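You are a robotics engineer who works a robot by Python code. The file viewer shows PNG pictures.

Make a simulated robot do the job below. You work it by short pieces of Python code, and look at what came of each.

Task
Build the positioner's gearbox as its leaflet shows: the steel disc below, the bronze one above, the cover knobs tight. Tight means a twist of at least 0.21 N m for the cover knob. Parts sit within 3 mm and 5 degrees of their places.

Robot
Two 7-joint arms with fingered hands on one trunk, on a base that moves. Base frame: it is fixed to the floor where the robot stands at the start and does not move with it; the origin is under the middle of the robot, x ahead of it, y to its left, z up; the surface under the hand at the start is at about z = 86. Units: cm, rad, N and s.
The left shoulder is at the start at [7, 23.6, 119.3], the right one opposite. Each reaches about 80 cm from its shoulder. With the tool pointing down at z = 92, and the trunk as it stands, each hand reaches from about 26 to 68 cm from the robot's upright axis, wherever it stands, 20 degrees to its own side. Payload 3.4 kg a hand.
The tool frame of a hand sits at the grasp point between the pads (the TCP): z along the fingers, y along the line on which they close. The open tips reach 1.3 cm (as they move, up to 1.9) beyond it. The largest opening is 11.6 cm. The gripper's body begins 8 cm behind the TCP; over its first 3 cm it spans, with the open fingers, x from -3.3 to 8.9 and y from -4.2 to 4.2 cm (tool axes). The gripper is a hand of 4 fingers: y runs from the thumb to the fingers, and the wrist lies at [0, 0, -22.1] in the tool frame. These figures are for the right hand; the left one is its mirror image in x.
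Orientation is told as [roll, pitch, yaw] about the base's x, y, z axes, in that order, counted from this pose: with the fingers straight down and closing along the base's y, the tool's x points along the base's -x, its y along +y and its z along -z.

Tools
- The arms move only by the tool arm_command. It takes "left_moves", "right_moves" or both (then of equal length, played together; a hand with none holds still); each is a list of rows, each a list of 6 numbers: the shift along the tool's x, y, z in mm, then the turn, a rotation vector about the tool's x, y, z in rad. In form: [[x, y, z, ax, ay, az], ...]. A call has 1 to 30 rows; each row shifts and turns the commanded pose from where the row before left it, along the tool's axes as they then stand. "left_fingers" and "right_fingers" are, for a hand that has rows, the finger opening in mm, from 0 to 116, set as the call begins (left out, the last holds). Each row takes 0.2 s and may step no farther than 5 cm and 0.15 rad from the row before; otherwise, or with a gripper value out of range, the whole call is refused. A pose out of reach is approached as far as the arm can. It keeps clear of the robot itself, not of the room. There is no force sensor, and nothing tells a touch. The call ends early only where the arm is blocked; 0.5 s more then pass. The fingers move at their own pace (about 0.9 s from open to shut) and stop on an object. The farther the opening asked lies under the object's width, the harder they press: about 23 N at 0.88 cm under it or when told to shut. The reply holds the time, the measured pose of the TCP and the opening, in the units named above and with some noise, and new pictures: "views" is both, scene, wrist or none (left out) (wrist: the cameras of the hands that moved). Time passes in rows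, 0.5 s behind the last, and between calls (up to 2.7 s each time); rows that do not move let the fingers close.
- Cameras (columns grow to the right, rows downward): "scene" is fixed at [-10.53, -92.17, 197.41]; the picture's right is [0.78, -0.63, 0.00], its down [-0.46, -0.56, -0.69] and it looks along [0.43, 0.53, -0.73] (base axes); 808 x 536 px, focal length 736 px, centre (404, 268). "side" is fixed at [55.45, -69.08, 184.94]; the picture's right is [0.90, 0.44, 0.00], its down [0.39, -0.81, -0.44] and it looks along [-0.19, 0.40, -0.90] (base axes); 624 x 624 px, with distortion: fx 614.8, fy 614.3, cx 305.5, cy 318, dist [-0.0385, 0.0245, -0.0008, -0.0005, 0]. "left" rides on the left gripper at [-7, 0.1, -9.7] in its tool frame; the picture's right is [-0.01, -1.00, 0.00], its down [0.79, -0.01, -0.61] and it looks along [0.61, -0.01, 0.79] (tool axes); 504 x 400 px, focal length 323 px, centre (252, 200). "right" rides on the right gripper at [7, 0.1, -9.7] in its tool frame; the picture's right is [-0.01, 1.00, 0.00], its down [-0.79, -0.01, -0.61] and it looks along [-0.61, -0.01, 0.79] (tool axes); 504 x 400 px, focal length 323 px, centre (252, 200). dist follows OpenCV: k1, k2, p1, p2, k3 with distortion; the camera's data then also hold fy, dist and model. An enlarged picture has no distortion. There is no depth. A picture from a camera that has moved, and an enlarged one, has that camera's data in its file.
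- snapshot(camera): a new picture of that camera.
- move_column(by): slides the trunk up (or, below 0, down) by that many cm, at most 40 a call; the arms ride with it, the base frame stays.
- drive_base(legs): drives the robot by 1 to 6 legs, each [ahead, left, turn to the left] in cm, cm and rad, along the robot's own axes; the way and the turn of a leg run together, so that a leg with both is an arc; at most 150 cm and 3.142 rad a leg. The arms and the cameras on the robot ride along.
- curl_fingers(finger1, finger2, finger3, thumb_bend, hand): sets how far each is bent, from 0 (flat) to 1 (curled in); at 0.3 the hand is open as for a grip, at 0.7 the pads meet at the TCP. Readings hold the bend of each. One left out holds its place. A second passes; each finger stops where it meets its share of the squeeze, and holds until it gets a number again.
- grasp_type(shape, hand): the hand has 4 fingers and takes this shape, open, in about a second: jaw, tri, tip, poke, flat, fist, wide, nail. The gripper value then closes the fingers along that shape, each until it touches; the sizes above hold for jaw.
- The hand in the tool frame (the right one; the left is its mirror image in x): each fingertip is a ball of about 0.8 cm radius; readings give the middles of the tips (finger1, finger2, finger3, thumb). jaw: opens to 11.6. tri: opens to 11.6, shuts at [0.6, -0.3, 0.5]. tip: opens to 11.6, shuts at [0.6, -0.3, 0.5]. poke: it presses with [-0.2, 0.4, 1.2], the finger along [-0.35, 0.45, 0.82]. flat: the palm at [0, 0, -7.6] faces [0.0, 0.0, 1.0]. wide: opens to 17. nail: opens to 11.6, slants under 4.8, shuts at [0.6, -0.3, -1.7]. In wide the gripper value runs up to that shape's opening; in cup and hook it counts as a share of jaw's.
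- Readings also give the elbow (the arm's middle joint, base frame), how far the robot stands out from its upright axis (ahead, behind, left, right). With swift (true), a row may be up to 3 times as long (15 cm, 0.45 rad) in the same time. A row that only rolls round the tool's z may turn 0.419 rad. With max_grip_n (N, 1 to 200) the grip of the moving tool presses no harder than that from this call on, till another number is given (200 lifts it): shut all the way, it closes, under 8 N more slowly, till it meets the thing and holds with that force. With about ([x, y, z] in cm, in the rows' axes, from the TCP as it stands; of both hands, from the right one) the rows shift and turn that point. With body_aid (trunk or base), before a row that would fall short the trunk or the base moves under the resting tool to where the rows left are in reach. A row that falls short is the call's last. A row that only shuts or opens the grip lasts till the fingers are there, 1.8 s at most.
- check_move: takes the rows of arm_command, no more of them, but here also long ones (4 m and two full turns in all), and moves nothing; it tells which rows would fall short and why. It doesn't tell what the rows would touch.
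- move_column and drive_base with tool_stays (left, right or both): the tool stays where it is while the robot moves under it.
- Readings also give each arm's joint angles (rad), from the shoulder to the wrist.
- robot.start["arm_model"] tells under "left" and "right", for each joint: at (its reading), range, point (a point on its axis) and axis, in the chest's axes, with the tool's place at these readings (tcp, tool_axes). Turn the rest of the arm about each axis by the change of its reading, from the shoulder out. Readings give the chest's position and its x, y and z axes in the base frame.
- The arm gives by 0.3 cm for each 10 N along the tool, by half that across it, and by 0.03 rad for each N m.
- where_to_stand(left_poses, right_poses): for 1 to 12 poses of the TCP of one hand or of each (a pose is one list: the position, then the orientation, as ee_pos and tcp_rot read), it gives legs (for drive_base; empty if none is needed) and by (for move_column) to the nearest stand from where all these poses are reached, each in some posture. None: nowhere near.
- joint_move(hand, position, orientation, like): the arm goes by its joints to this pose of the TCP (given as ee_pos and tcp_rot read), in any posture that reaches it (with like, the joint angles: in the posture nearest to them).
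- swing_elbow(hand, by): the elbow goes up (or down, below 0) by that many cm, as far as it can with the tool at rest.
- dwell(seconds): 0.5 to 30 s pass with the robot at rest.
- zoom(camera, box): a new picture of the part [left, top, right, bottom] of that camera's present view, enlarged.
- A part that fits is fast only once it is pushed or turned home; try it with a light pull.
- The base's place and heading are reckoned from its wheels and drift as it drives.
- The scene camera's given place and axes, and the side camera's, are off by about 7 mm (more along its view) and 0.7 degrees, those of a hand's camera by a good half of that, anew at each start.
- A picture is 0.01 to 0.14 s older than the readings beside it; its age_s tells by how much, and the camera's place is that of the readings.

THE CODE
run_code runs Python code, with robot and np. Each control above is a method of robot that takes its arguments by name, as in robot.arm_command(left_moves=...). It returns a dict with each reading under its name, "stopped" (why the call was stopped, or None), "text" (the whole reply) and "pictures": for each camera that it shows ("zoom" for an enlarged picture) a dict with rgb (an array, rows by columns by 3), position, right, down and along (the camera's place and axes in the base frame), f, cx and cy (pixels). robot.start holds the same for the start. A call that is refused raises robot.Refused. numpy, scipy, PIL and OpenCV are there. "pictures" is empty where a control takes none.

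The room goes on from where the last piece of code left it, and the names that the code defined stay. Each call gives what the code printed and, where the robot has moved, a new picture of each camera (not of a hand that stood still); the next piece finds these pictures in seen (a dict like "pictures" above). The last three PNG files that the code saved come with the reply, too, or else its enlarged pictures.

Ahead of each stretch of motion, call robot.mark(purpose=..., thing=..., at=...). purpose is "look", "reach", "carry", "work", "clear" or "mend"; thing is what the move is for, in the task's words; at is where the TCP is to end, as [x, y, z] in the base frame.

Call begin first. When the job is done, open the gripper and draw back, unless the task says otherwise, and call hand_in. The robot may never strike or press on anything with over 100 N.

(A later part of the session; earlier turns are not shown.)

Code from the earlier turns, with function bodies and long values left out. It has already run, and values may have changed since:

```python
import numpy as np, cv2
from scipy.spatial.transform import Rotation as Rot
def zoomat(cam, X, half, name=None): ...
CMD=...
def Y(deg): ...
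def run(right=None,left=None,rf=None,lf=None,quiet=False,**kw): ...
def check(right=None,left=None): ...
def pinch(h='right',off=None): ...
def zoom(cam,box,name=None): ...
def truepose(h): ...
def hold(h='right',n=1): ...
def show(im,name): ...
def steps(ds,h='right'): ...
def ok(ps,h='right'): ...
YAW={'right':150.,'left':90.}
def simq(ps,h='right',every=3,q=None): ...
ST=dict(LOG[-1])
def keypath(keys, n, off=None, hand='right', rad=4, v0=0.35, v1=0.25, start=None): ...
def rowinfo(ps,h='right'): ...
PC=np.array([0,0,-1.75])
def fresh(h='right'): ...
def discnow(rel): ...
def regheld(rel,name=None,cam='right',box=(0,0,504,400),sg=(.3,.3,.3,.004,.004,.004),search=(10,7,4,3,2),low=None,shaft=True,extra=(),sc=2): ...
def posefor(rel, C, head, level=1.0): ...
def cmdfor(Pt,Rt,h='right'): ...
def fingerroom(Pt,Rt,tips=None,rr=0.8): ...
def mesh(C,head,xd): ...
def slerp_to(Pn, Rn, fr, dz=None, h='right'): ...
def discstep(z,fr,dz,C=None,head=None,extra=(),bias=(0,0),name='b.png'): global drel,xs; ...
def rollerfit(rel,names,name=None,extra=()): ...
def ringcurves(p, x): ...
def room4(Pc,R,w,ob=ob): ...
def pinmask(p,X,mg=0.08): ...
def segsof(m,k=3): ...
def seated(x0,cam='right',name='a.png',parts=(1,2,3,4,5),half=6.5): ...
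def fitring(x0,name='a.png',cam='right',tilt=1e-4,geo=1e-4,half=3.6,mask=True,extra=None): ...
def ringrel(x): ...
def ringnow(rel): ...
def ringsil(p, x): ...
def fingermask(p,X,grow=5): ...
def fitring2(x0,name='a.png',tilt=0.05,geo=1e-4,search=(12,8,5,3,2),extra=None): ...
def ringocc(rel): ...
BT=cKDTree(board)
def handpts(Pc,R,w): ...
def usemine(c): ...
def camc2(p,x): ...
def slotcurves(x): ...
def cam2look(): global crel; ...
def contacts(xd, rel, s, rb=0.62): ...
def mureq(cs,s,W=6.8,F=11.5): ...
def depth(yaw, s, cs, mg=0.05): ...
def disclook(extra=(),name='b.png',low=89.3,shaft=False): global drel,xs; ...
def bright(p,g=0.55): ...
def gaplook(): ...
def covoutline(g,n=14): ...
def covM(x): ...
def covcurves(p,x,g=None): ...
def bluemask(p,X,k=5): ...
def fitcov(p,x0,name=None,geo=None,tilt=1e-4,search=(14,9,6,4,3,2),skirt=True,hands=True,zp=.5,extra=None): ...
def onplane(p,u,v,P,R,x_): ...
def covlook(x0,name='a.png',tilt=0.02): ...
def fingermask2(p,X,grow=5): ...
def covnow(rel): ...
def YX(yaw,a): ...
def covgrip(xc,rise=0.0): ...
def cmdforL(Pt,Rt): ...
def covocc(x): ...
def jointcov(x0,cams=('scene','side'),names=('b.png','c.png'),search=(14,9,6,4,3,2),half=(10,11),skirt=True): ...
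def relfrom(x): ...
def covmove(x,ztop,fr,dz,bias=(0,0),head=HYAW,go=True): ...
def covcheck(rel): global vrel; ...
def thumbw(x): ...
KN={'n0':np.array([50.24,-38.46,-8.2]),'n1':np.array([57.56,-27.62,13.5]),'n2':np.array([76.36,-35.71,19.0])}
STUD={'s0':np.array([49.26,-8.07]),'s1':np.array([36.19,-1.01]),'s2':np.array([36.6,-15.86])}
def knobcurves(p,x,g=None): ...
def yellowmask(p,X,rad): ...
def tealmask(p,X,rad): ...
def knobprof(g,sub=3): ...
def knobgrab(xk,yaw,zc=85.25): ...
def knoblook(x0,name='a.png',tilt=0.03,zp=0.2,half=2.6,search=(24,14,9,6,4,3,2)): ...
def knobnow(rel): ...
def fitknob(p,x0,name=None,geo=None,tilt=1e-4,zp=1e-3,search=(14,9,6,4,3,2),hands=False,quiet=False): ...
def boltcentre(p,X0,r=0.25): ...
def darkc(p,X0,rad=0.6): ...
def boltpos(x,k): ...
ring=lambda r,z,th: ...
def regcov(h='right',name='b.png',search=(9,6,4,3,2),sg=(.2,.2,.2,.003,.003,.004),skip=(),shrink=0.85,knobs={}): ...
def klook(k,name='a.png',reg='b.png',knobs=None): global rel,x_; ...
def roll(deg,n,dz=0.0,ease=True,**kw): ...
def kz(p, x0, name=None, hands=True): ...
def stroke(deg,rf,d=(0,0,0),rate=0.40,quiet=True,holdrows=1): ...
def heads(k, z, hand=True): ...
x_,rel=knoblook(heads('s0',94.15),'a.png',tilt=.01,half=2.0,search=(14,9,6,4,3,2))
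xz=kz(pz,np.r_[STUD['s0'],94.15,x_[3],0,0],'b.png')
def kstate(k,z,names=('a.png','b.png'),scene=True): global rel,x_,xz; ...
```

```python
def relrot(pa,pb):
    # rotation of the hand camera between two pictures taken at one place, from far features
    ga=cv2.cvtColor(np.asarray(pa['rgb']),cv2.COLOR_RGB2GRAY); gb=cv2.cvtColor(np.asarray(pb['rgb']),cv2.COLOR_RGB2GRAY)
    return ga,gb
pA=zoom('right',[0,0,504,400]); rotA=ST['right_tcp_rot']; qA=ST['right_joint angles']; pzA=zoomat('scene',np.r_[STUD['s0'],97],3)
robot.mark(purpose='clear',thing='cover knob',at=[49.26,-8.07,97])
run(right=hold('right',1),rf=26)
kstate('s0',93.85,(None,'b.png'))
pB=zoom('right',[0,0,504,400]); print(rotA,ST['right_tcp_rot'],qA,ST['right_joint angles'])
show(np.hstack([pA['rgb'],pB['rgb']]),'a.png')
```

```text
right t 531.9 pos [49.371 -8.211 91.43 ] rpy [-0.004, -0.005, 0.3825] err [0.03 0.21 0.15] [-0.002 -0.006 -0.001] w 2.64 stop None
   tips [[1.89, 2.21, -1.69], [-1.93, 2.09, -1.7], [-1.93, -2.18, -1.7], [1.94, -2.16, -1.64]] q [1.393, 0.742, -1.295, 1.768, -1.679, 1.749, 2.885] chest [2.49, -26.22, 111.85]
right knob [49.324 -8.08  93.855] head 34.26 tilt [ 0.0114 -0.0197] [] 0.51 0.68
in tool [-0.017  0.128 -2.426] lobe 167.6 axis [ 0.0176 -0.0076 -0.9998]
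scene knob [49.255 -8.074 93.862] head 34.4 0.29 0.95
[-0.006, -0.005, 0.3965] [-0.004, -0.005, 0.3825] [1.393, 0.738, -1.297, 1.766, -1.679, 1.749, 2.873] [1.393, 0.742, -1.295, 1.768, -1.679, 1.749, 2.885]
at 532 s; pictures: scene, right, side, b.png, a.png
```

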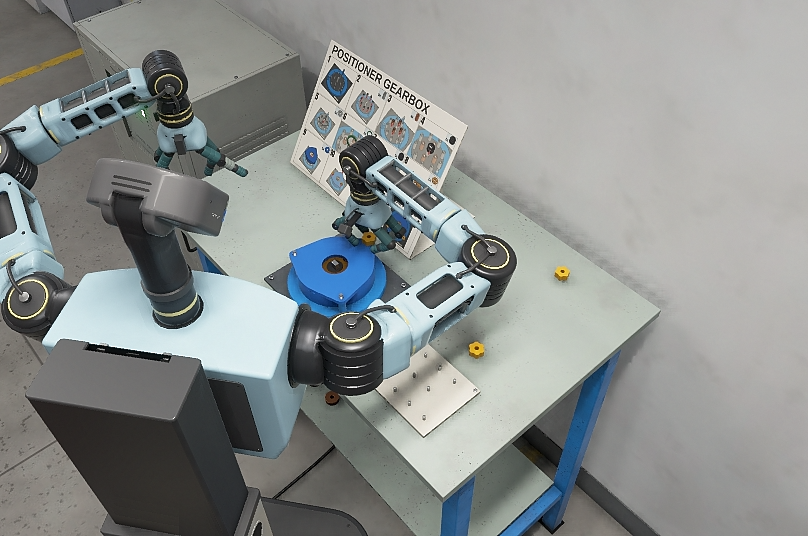

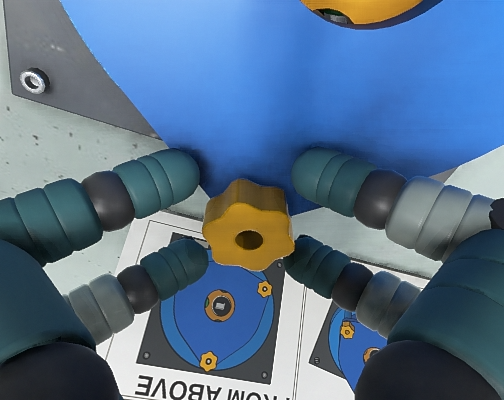

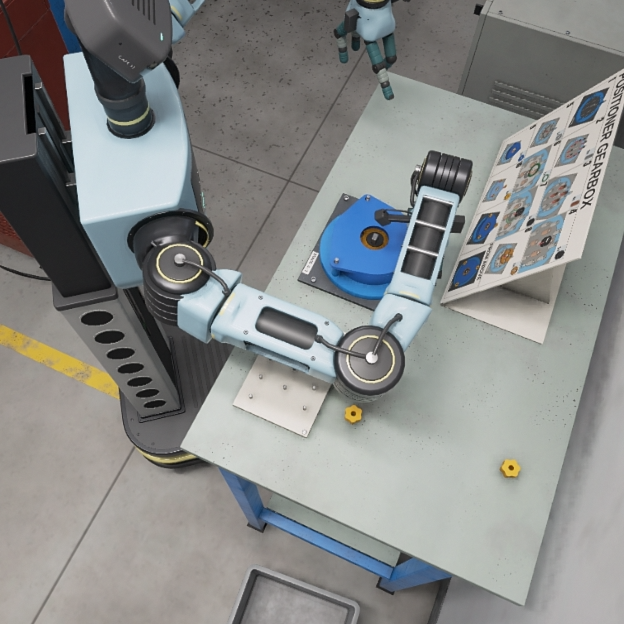

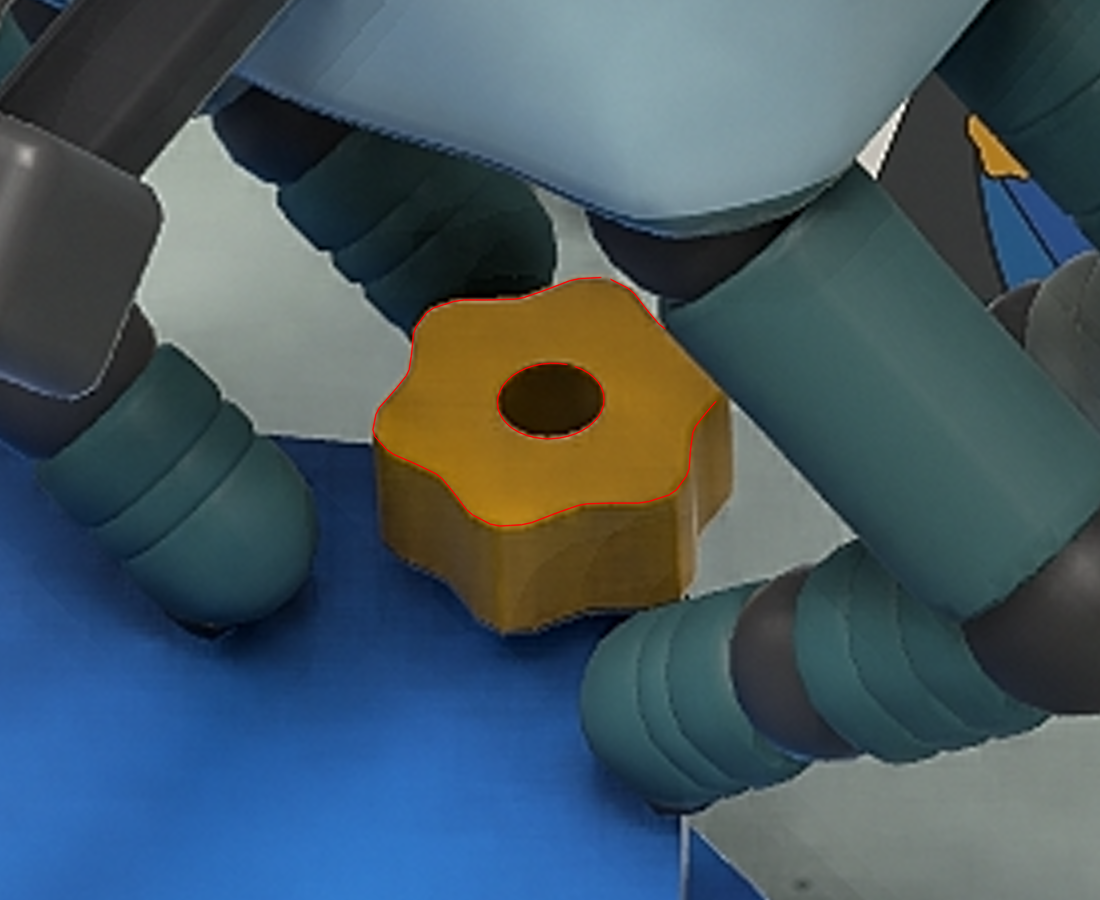

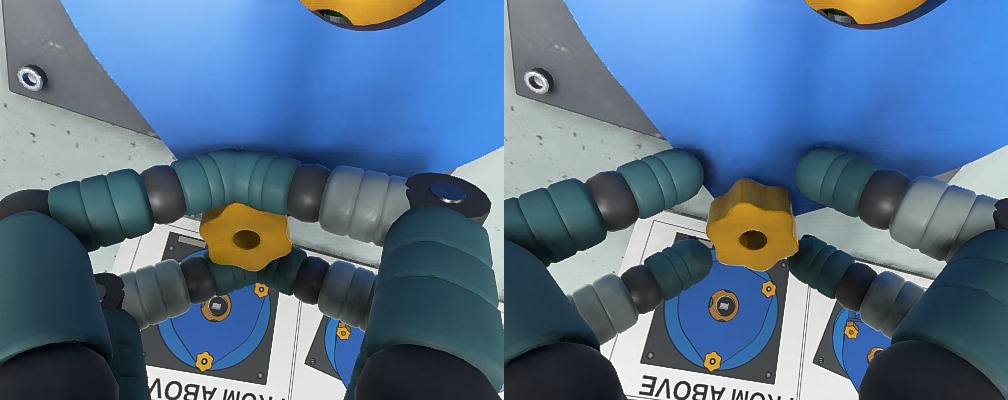

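```python
DONE={'s0':dict(z=93.86,head=34.3)}
KX={}
for k in('n0','n2'):
    for cam in('side','scene'):
        p=zoomat(cam,np.r_[KN[k][:2],87.3],3); KX[k,cam]=fitknob(p,np.r_[KN[k][:2],87.69,np.radians(KN[k][2]),0,0],None,search=(5,4,3,2))
p0=pinch('right',PC); yk=201.8; tgt=np.r_[KN['n0'][:2]+[0.05,-0.2],85.1+1.75]
def yawcap(ps,y0,y1,i0,i1):
    # spread the turn evenly over rows i0..i1, eased at both ends
    n=len(ps); w=np.zeros(n); w[i0:i1]=1; w[i0]=w[i1-1]=0.5; f=np.cumsum(w)/w.sum(); return [(P,Y(y0+(y1-y0)*a)) for (P,R),a in zip(ps,f)]
psR=yawcap(keypath([(p0,0,0),(p0+[0,0,5.5],0,0),(np.r_[49.5,-25,98.0],0,0),(tgt+[0,0,7],0,0),(tgt,0,0)],27,off=PC,rad=3.5,v0=.25,v1=.2),YAW['right'],yk,1,24)
rowinfo(psR); q=simq(psR,every=4)
print([round((BT.query(handpts(P+R@PC,R,2.8)[0])[0]-handpts(P+R@PC,R,2.8)[1]).min(),1).item() for P,R in psR])
print([P.round(1).tolist() for P,R in psR[:7]+psR[-7:]])
print(check(right=psR)[:200])
```

```text
side knob [ 50.225 -38.409  87.69 ] head -10.36 tilt [ 0. -0.] [] 0.12 0.98
scene knob [ 50.246 -38.433  87.69 ] head -10.53 tilt [ 0. -0.] [] 0.27 0.97
side knob [ 76.306 -35.653  87.69 ] head 23.35 tilt [ 0. -0.] [] 0.11 0.99
scene knob [ 76.359 -35.675  87.69 ] head 23.4 tilt [ 0. -0.] [] 0.2 0.99
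max step 19.0 max turn 0.143 n 27
0 [ 1.39  0.76 -1.29  1.77 -1.67  1.75  2.87] 0.0 elbow [ 50. -38. 109.] wrist [ 49.  -8. 114.]
4 [ 1.46  0.78 -1.25  1.78 -1.6   1.82  2.38] 0.0 elbow [ 50. -39. 111.] wrist [ 49.  -9. 118.]
8 [ 1.43  1.03 -1.2   2.   -1.53  1.83  1.78] 0.0 elbow [ 49. -46. 111.] wrist [ 49. -17. 119.]
12 [ 1.38  1.34 -1.16  2.19 -1.47  1.78  1.1 ] 0.0 elbow [ 46. -54. 112.] wrist [ 50. -24. 118.]
16 [ 1.32  1.68 -1.18  2.31 -1.45  1.66  0.32] 0.0 elbow [ 40. -61. 113.] wrist [ 50. -32. 116.]
20 [ 1.29  1.94 -1.29  2.35 -1.49  1.51 -0.47] 0.0 elbow [ 35. -64. 115.] wrist [ 50. -38. 113.]
24 [ 1.22  1.94 -1.42  2.34 -1.6   1.36 -0.83] 0.0 elbow [ 35. -64. 115.] wrist [ 50. -39. 108.]
26 [ 1.2   1.92 -1.45  2.33 -1.63  1.32 -0.83] 0.01 elbow [ 35. -64. 115.] wrist [ 50. -39. 107.]
[4.9, 4.8, 4.6, 4.5, 4.4, 4.4, 4.2, 4.3, 4.7, 5.3, 6.1, 7.1, 8.2, 9.4, 10.7, 12.1, 13.7, 15.2, 16.6, 17.8, 18.6, 19.1, 19.4, 19.1, 19.1, 19.1, 19.1]
[[49.3, -8.4, 91.9], [49.3, -8.4, 92.8], [49.3, -8.5, 93.9], [49.3, -8.7, 95.1], [49.4, -9.5, 96.0], [49.4, -10.8, 96.6], [49.4, -12.6, 96.6], [50.3, -38.0, 91.1], [50.3, -38.5, 89.8], [50.3, -38.7, 88.5], [50.3, -38.7, 87.3], [50.3, -38.7, 86.3], [50.3, -38.7, 85.6], [50.3, -38.7, 85.1]]
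every row is in reach
right fingertips at the last pose, as now bent (base frame): [[53.1, -39.6, 87.0], [49.5, -40.9, 86.9], [47.9, -37.1, 86.9], [51.5, -35.6, 86.9]]
at 532 s; pictures: scene, side, 1683_zoom.png, 1684_zoom.png, 1685_zoom.png
```

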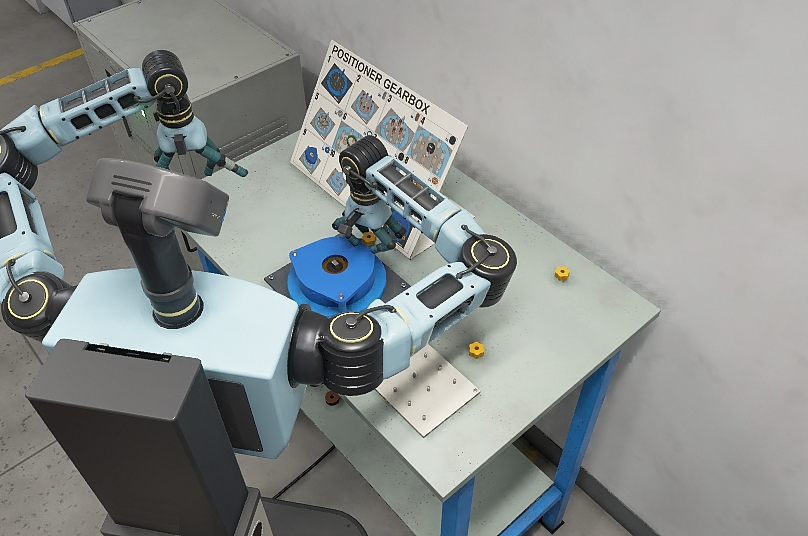

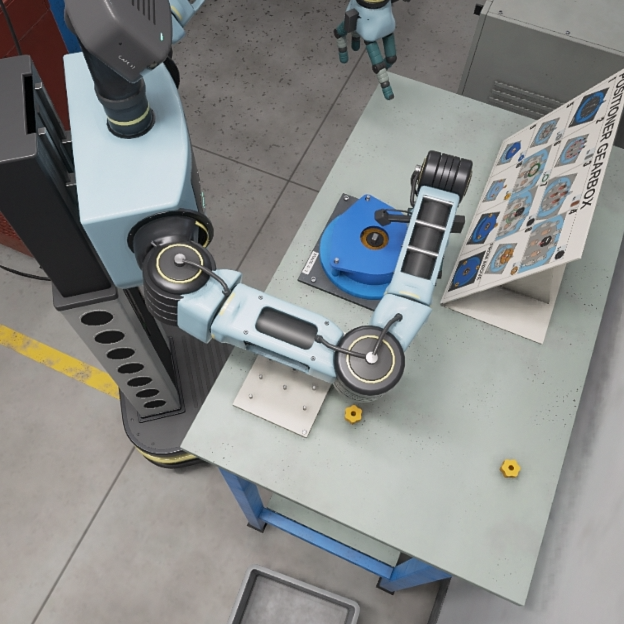

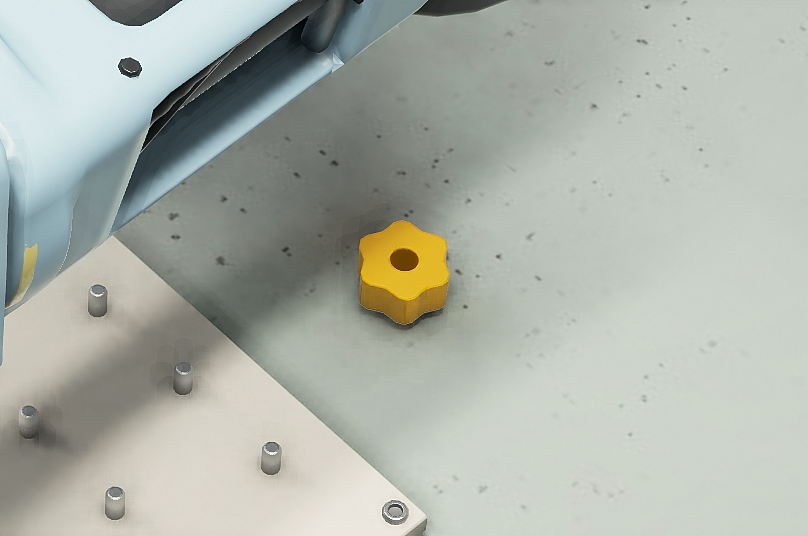

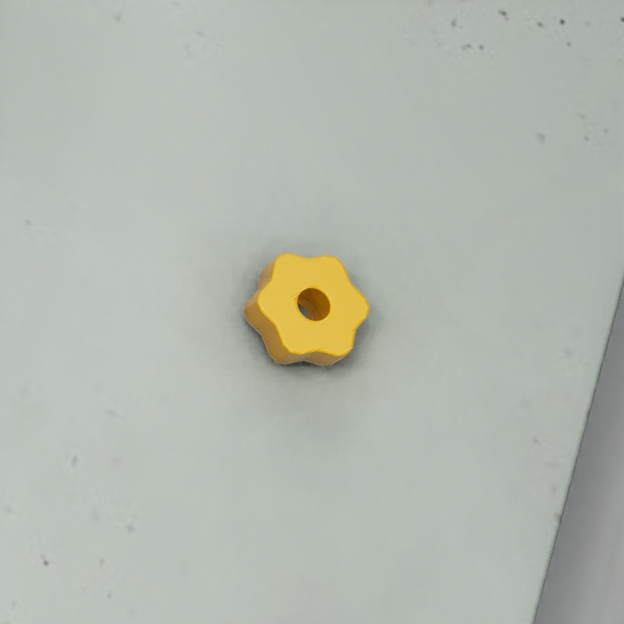

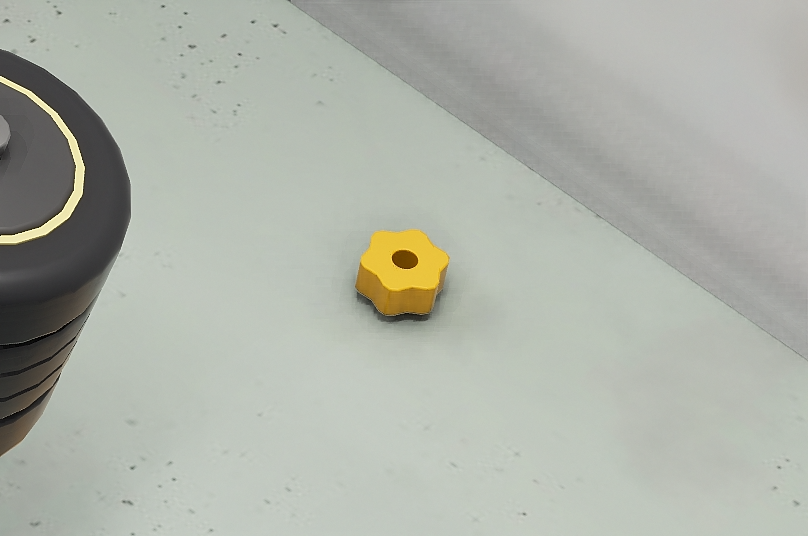

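```python
yk=199.6; tgt=np.r_[np.array([50.235,-38.42])+[0.05,-0.22],85.1+1.75]
psR=yawcap(keypath([(p0,0,0),(p0+[0,0,5.5],0,0),(np.r_[49.5,-25,98.0],0,0),(tgt+[0,0,7],0,0),(tgt,0,0)],27,off=PC,rad=3.5,v0=.25,v1=.2),YAW['right'],yk,1,24); ok(psR)
robot.mark(purpose='reach',thing='cover knob',at=[50.24,-38.42,85.35])
run(right=psR); YAW['right']=yk
x_,rel=knoblook(np.r_[50.235,-38.42,87.69,np.radians(-10.4),0,0],tilt=1e-4,zp=0.1,search=(40,24,14,9,6,4,3,2))
```

```text
right t 538.3 pos [ 50.175 -38.304  85.19 ] rpy [0.003, -0.003, -2.8055] err [-0.11  0.34  0.09] [-0.004  0.002 -0.006] w 2.59 stop None
   tips [[1.89, 2.14, -1.76], [-1.93, 2.09, -1.7], [-1.93, -2.18, -1.7], [1.94, -2.16, -1.64]] q [1.197, 1.916, -1.415, 2.349, -1.623, 1.346, -0.759] chest [2.35, -26.23, 111.69]
right knob [ 50.246 -38.364  87.592] head -10.33 tilt [ 0. -0.] [] 0.2 0.89
in tool [ 0.041  0.087 -2.402] lobe 29.6 axis [-0.0024  0.0029 -1.    ]
at 538 s; pictures: scene, right, side, a.png
```

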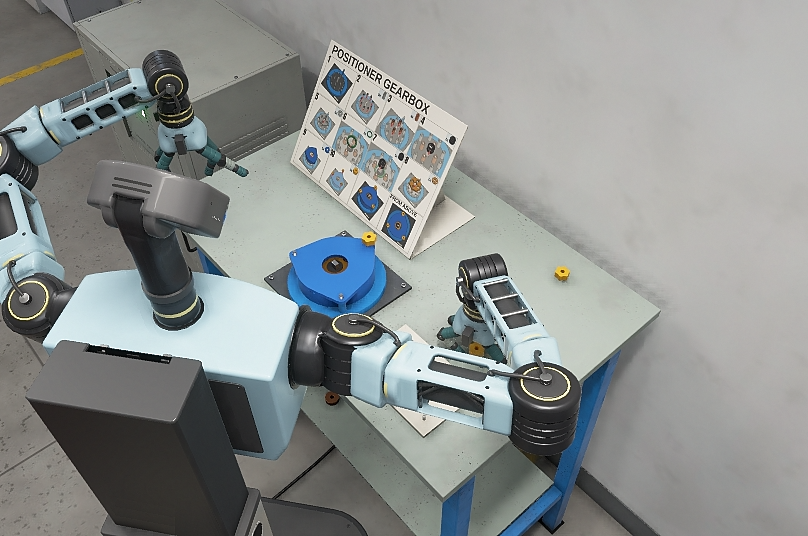

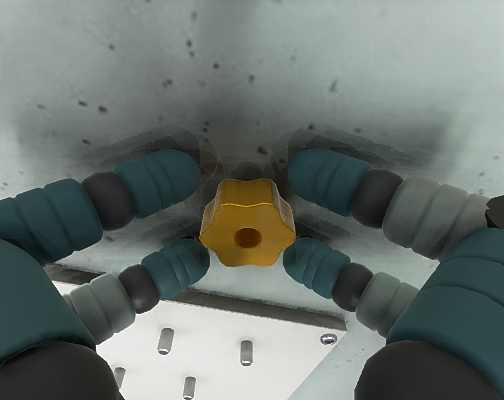

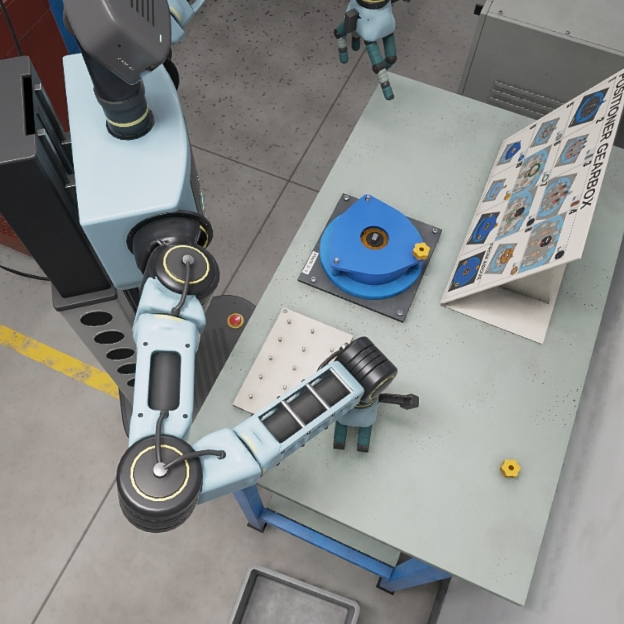

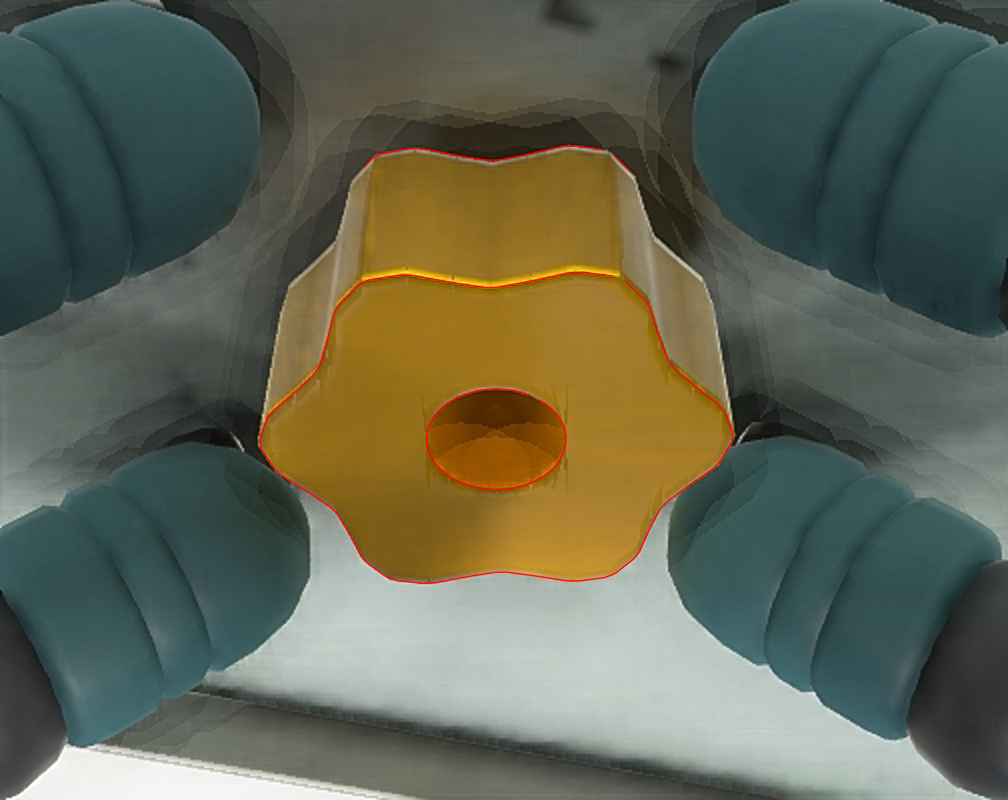

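```python
p0=pinch('right',PC); hov=np.r_[STUD['s2']+[0.05,-0.25],92.8+1.75]
def carry(p0,via,hov,y1,n):
    return yawcap(keypath([(p0,0,0),(p0+[0,0,6],0,0),(via,0,0),(hov+[0,0,3.0],0,0),(hov,0,0)],n,off=PC,rad=3,v0=.2,v1=.25),YAW['right'],y1,1,n-1)
psR=carry(p0,np.r_[43,-27,97.0],hov,345,22); rowinfo(psR); q=simq(psR,every=4); print([P.round(1).tolist() for P,R in psR[-8:]]); print(check(right=psR)[:100])
```

```text
max step 20.0 max turn 0.134 n 22
0 [ 1.2   1.93 -1.42  2.34 -1.62  1.34 -0.79] 0.01 elbow [ 35. -64. 115.] wrist [ 50. -39. 108.]
4 [ 1.27  1.94 -1.29  2.37 -1.49  1.5  -1.24] 0.0 elbow [ 35. -64. 115.] wrist [ 50. -38. 113.]
8 [ 1.32  1.73 -1.19  2.46 -1.44  1.63 -1.48] 0.0 elbow [ 39. -61. 114.] wrist [ 46. -32. 116.]
12 [ 1.36  1.4  -1.13  2.47 -1.41  1.74 -1.68] 0.0 elbow [ 45. -55. 112.] wrist [ 42. -25. 117.]
16 [ 1.39  1.03 -1.17  2.39 -1.45  1.81 -1.93] 0.0 elbow [ 49. -46. 110.] wrist [ 38. -19. 118.]
20 [ 1.35  0.91 -1.22  2.35 -1.54  1.79 -2.33] 0.01 elbow [ 50. -43. 109.] wrist [ 37. -16. 116.]
21 [ 1.34  0.92 -1.24  2.36 -1.56  1.78 -2.33] 0.01 elbow [ 50. -43. 109.] wrist [ 37. -16. 115.]
[[40.1, -22.0, 95.5], [39.1, -20.3, 95.6], [38.1, -18.6, 95.7], [37.4, -17.3, 95.4], [37.0, -16.6, 94.9], [36.8, -16.3, 94.1], [36.7, -16.1, 93.4], [36.7, -16.1, 92.8]]
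every row is in reach
right fingertips at the last pose, as now bent (base frame): [[35.5, -13.2, 94
at 538 s; pictures: scene, side
```

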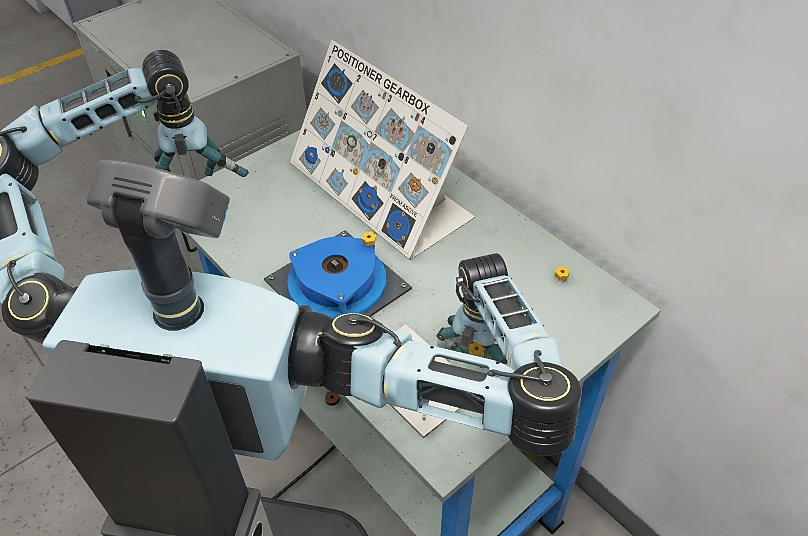

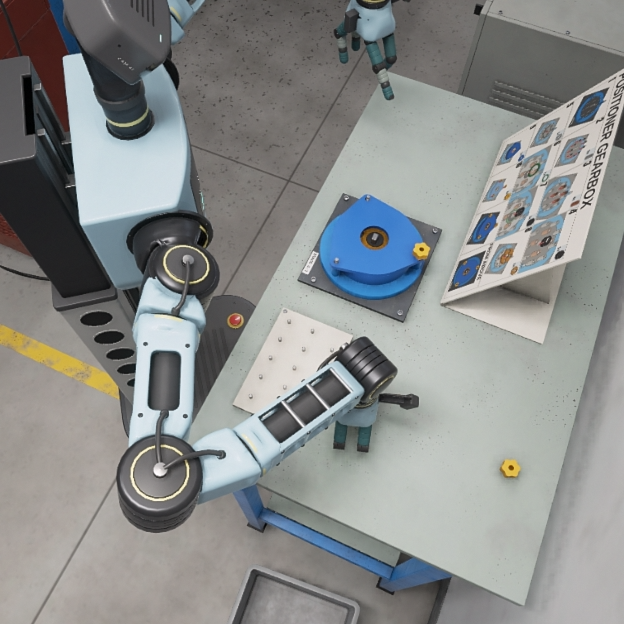

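```python
psR=carry(p0,np.r_[43,-27,97.0],hov,375,24); rowinfo(psR); ok(psR)
run(right=hold('right',2),rf=0)
robot.mark(purpose='carry',thing='cover knob',at=[36.6,-15.86,91.6])
run(right=psR); YAW['right']=375
fresh('right'); regcov(skip=('s2',),knobs=DONE)
x_,rel=knoblook(heads('s2',truepose('right')[0][2]+2.7),'a.png',tilt=.03,half=2.0,search=(14,9,6,4,3,2)); print('off stud',(x_[:2]-STUD['s2']).round(3),'bottom',x_[2]-1.73)
```

```text
max step 18.0 max turn 0.146 n 24
right t 540.2 pos [ 50.165 -38.314  85.19 ] rpy [0.003, -0.003, -2.8055] err [-0.12  0.33  0.09] [-0.004  0.002 -0.006] w 0.01 stop None
   tips [[1.9, 0.31, -1.97], [-1.85, 0.46, -1.97], [-1.93, -0.29, -2.03], [1.91, -0.13, -1.97]] q [1.197, 1.916, -1.415, 2.349, -1.623, 1.346, -0.759] chest [2.35, -26.23, 111.69]
right t 545.6 pos [ 36.594 -15.756  92.93 ] rpy [-0.002, -0.005, 0.2595] err [-0.06  0.35  0.13] [-0.001 -0.005 -0.002] w 0.01 stop None
   tips [[1.87, 0.19, -1.71], [-1.88, 0.41, -1.74], [-1.83, -0.31, -1.91], [1.89, -0.22, -1.87]] q [1.365, 0.894, -1.258, 2.351, -1.564, 1.772, -2.834] chest [2.41, -26.1, 112.16]
reg [-0.04  -0.034  0.045 -0.005  0.001 -0.001] n 115 med 0.2 inl 0.93 tcp shift [ 0.051 -0.014 -0.023] rot [ 0.0017 -0.0043  0.0011]
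right knob [ 36.502 -15.72   95.393] head 46.11 tilt [-0.0863 -0.0361] [] 0.13 0.95
in tool [ 0.101  0.08  -2.487] lobe 148.9 axis [ 0.0028  0.0904 -0.9959]
off stud [-0.098  0.14 ] bottom 93.6627115981301
at 546 s; pictures: scene, right, side, b.png, a.png
```

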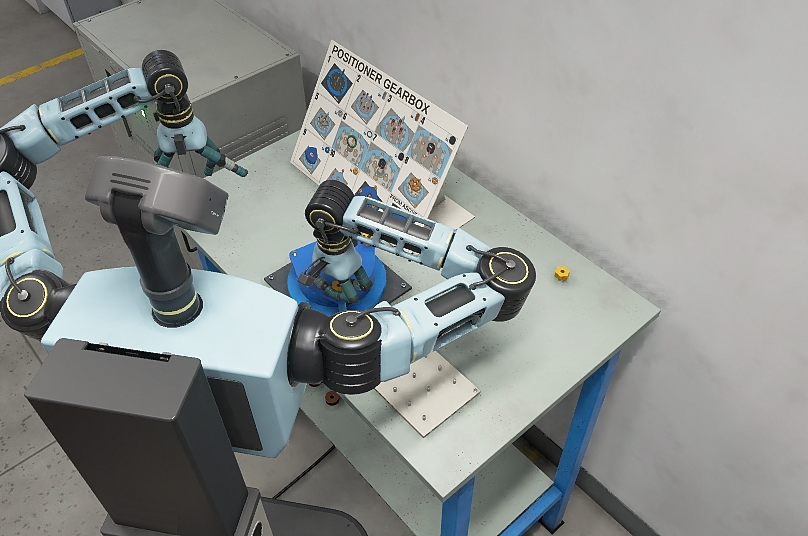

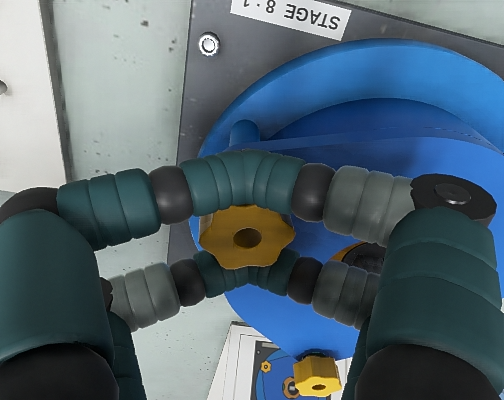

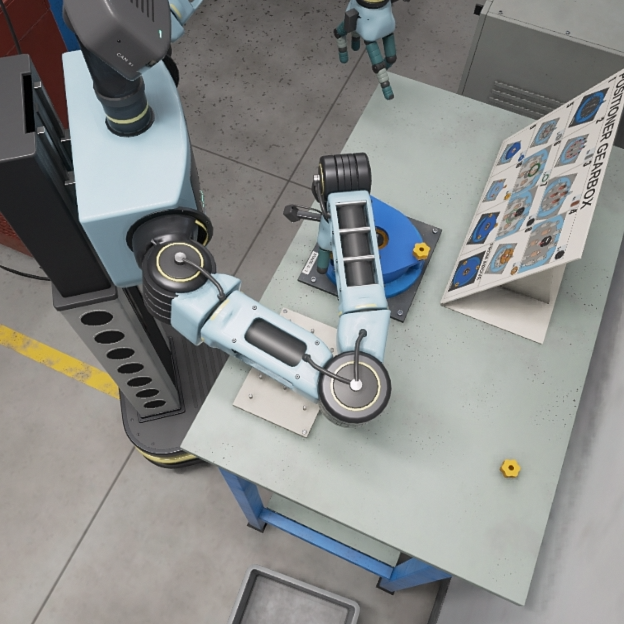

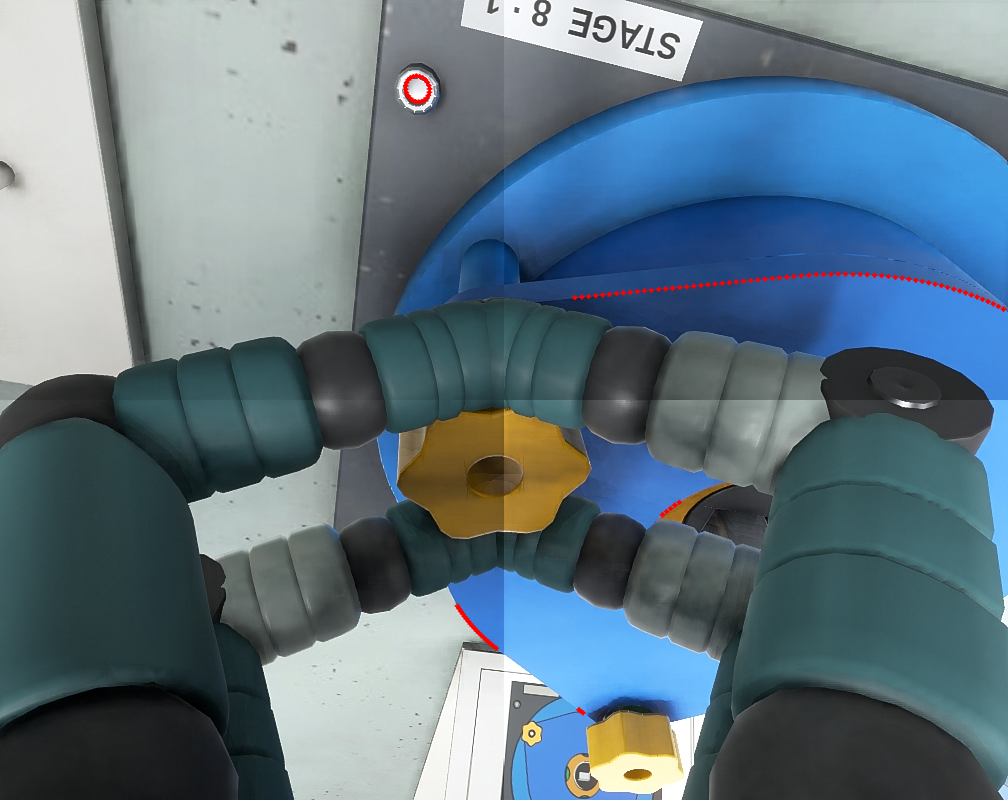

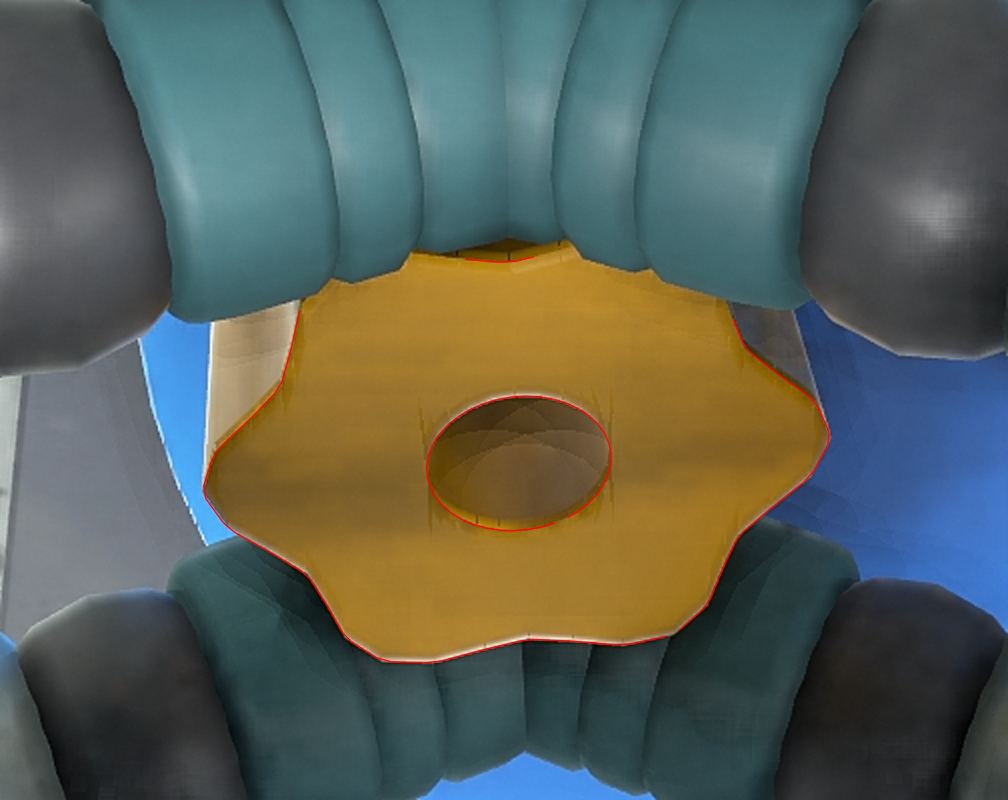

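```python
def knobmove(k,ztop,fr,dz,bias=(0,0)):
    x=knobnow(rel); Pt,Rt=posefor(rel,np.r_[STUD[k]+np.array(bias),ztop],np.degrees(x[3])); Pn,Rn=cmdfor(Pt,Rt); Pa,Ra=CMD['right']; piv=rel[0]-rel[2]*1.73
    Ca=Pa+Ra@piv; Cn=Pn+Rn@piv; rv=Rot.from_matrix(Rn@Ra.T).as_rotvec(); ps=[]
    for a,b in zip(fr,dz):
        R_=Rot.from_rotvec(rv*a).as_matrix()@Ra; ps.append((Ca+(Cn-Ca)*np.array([a,a,b])-R_@piv,R_))
    print('move',(Cn-Ca).round(3),rv.round(4)); return ps
ps=knobmove('s2',94.75,[.4,.85,1,1],[.15,.45,.8,1]); run(right=ps)
fresh('right'); regcov(skip=('s2',),knobs=DONE,name=None); x_,rel=knoblook(knobnow(rel),'a.png',tilt=.03,half=2.0,search=(14,9,6,4,3,2)); print('off stud',(x_[:2]-STUD['s2']).round(3),'bottom',(x_[:3]-1.73*covM(x_)[:,2]-np.r_[STUD['s2'],0]).round(3))
```

```text
move [ 0.036  0.009 -0.651] [ 0.0863  0.0361 -0.0016]
right t 546.7 pos [ 36.695 -15.616  92.19 ] rpy [0.088, 0.012, 0.2575] err [0.04 0.42 0.03] [-0.004 -0.002 -0.003] w 0.01 stop None
   tips [[1.87, 0.19, -1.71], [-1.88, 0.41, -1.74], [-1.83, -0.31, -1.91], [1.89, -0.22, -1.87]] q [1.318, 0.979, -1.232, 2.393, -1.588, 1.67, -2.883] chest [2.41, -26.11, 112.16]
reg [-0.083 -0.059 -0.095 -0.005  0.001 -0.001] n 122 med 0.25 inl 0.93 tcp shift [-0.032 -0.091  0.07 ] rot [ 0.0011 -0.0052  0.0012]
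right knob [ 36.619 -15.862  94.744] head 45.86 tilt [-0.0068 -0.0005] [] 0.16 0.93
in tool [ 0.099  0.079 -2.485] lobe 149.0 axis [ 0.0055  0.0941 -0.9956]
off stud [ 0.019 -0.002] bottom [ 0.02  -0.014 93.014]
at 547 s; pictures: scene, right, side, a.png
```

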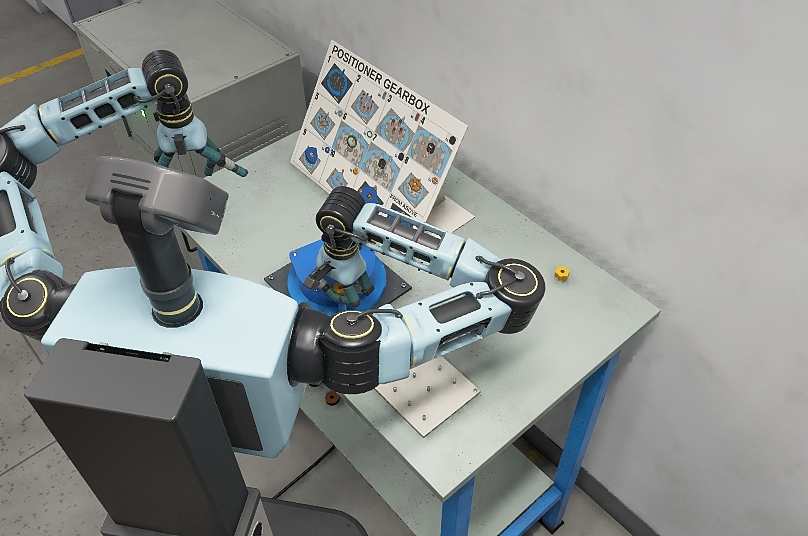

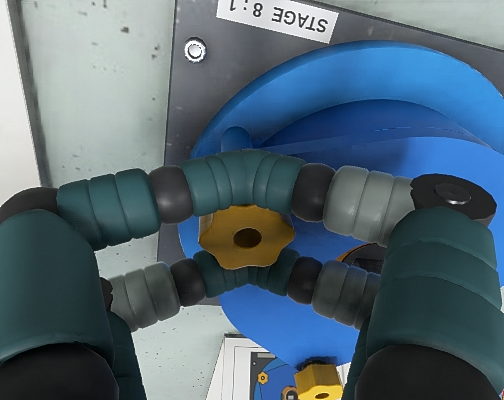

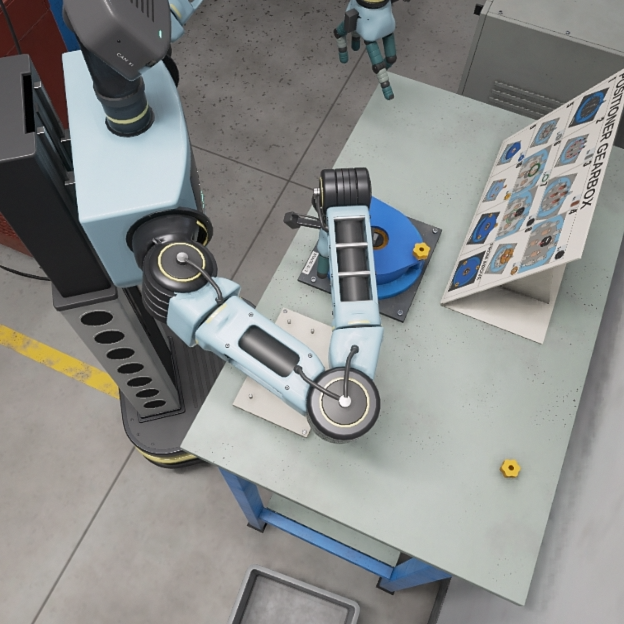

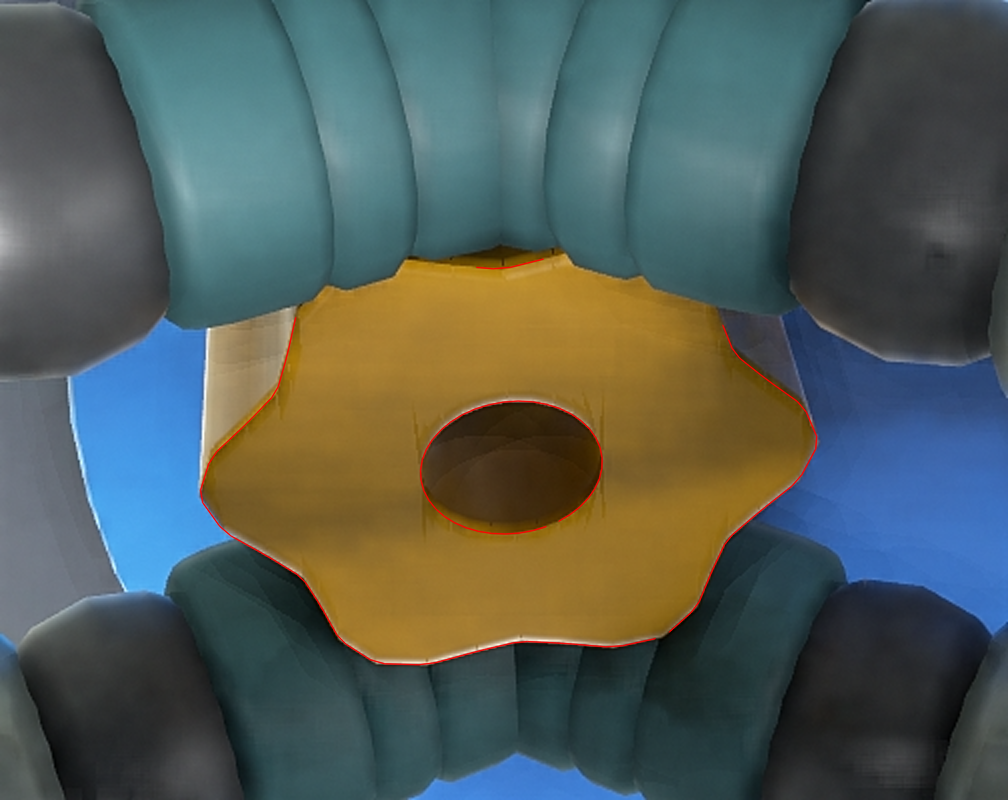

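```python
run(right=steps([[0,0,-0.3],[0,0,-0.58],[0,0,-0.72]]))
fresh('right'); regcov(skip=('s2',),knobs=DONE,name=None); x_,rel=knoblook(knobnow(rel),None,tilt=.03,half=2.0,search=(14,9,6,4,3,2)); print('bottom',(x_[:3]-1.73*covM(x_)[:,2]-np.r_[STUD['s2'],0]).round(3))
def firstturn(deg,n1=15,i0=5):
    # turn about the upright; the hand's lean is taken out once the thread has caught
    P,R=CMD['right']; y0=YAW['right']; E=Rot.from_matrix(Y(y0).T@R).as_rotvec(); c=rel[0]+rel[2]*(-1.8-rel[0][2])/rel[2][2]; Cw=P+R@c; ps=[]; w=np.r_[0.08,np.full(n1-1,0.14)]; a=np.cumsum(w)
    for i in range(n1):
        s=1-np.clip((i+1-i0)/(n1-i0),0,1); R_=Y(y0-np.degrees(a[i]))@Rot.from_rotvec(E*s).as_matrix(); ps.append((Cw-R_@(c*[s,s,1]),R_))
    rest=np.radians(deg)-a[-1]; n=int(np.ceil((rest-0.4)/0.4)); w=np.r_[0.26,np.full(n,(rest-0.4)/n),0.14]; P1=ps[-1][0]
    return ps+[(P1,Y(y0-np.degrees(a[-1]+b))) for b in np.cumsum(w)]
psR=firstturn(328); rowinfo(psR); print(check(right=psR)[:100])
```

```text
right t 547.9 pos [ 36.665 -15.576  91.78 ] rpy [0.09, 0.013, 0.2585] err [0.01 0.46 0.34] [-0.003 -0.    -0.002] w 0.01 stop None
   tips [[1.87, 0.19, -1.71], [-1.94, 0.33, -1.77], [-1.83, -0.31, -1.91], [1.89, -0.22, -1.87]] q [1.306, 0.983, -1.243, 2.393, -1.606, 1.66, -2.889] chest [2.36, -26.14, 112.17]
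reg [-0.114 -0.106 -0.018 -0.006 -0.    -0.001] n 117 med 0.25 inl 0.91 tcp shift [-0.01  -0.121 -0.019] rot [ 0.0006 -0.0059  0.0005]
right knob [ 36.615 -15.873  94.361] head 45.77 tilt [ 0.0011 -0.0049] [] 0.17 0.96
in tool [ 0.101  0.071 -2.603] lobe 149.1 axis [ 0.0117  0.0888 -0.996 ]
bottom [ 0.024 -0.011 92.631]
max step 0.0 max turn 0.365 n 26
every row is in reach
right fingertips at the last pose, as now bent (base frame): [[35.3, -17.1, 93
at 548 s; pictures: scene, right, side, 1718_zoom.png, 1719_zoom.png, 1720_zoom.png
```

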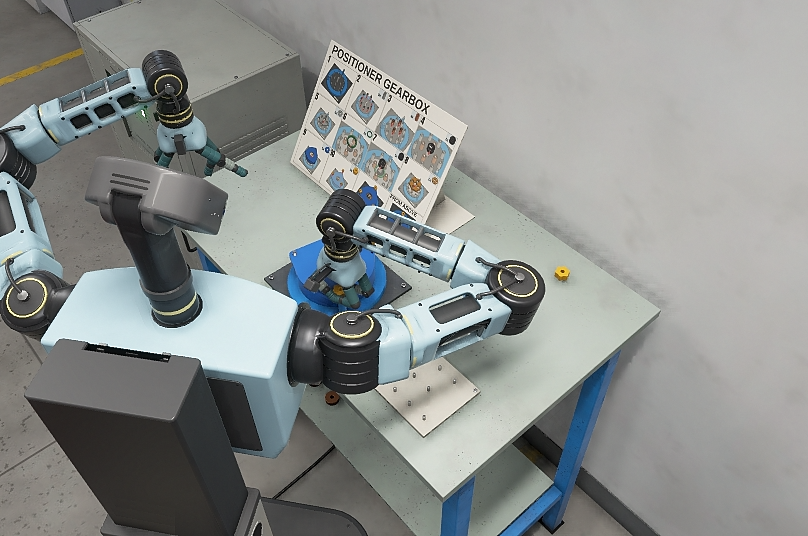

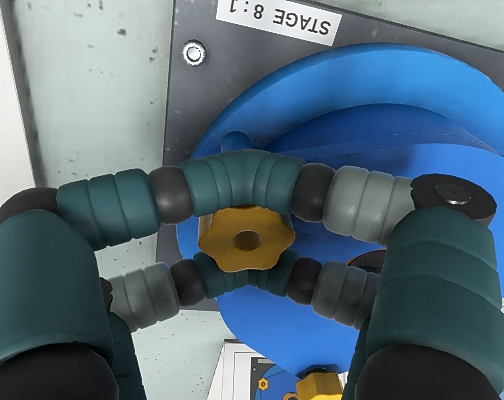

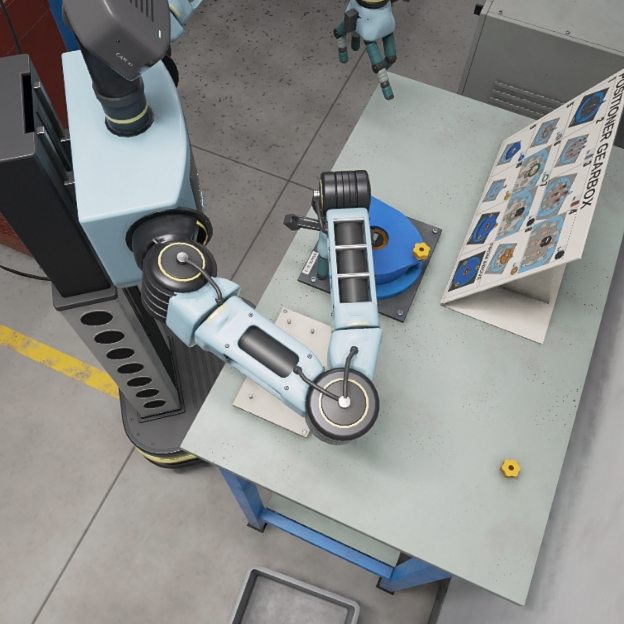

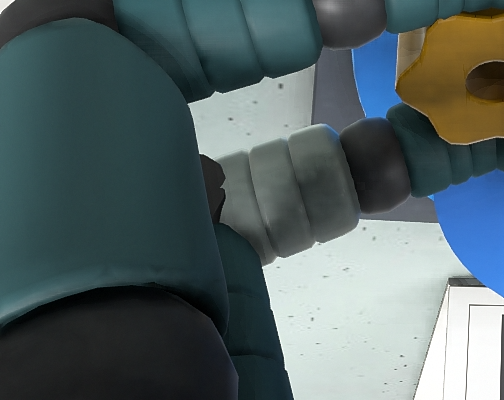

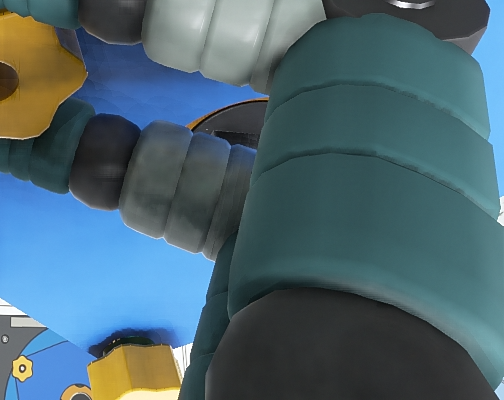

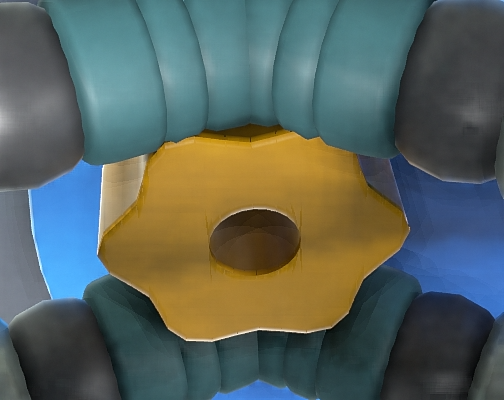

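```python
robot.mark(purpose='work',thing='cover knob',at=[36.6,-15.86,91.4])
run(right=psR); YAW['right']=375-328
print(CMD['right'][0])
kstate('s2',94.25)
```

```text
right t 553.7 pos [ 36.634 -15.806  91.64 ] rpy [-0.001, 0.001, 0.8115] err [-0.    0.41  0.21] [-0.001 -0.    -0.009] w 0.01 stop None
   tips [[1.87, 0.32, -1.81], [-1.94, 0.33, -1.77], [-1.87, -0.24, -1.95], [1.86, -0.27, -1.97]] q [1.309, 0.894, -1.241, 2.354, -1.602, 1.775, 2.889] chest [2.45, -26.12, 111.95]
[ 36.6351 -16.2146  91.4319]
right knob [ 36.623 -15.829  94.348] head 18.29 tilt [-0.0041 -0.0011] [] 0.23 0.88
in tool [ 0.027 -0.012 -2.708] lobe -151.8 axis [-0.0012  0.002  -1.    ]
scene knob [ 36.593 -15.86   94.268] head 18.6 0.22 0.79
at 554 s; pictures: scene, right, side, a.png, b.png
```

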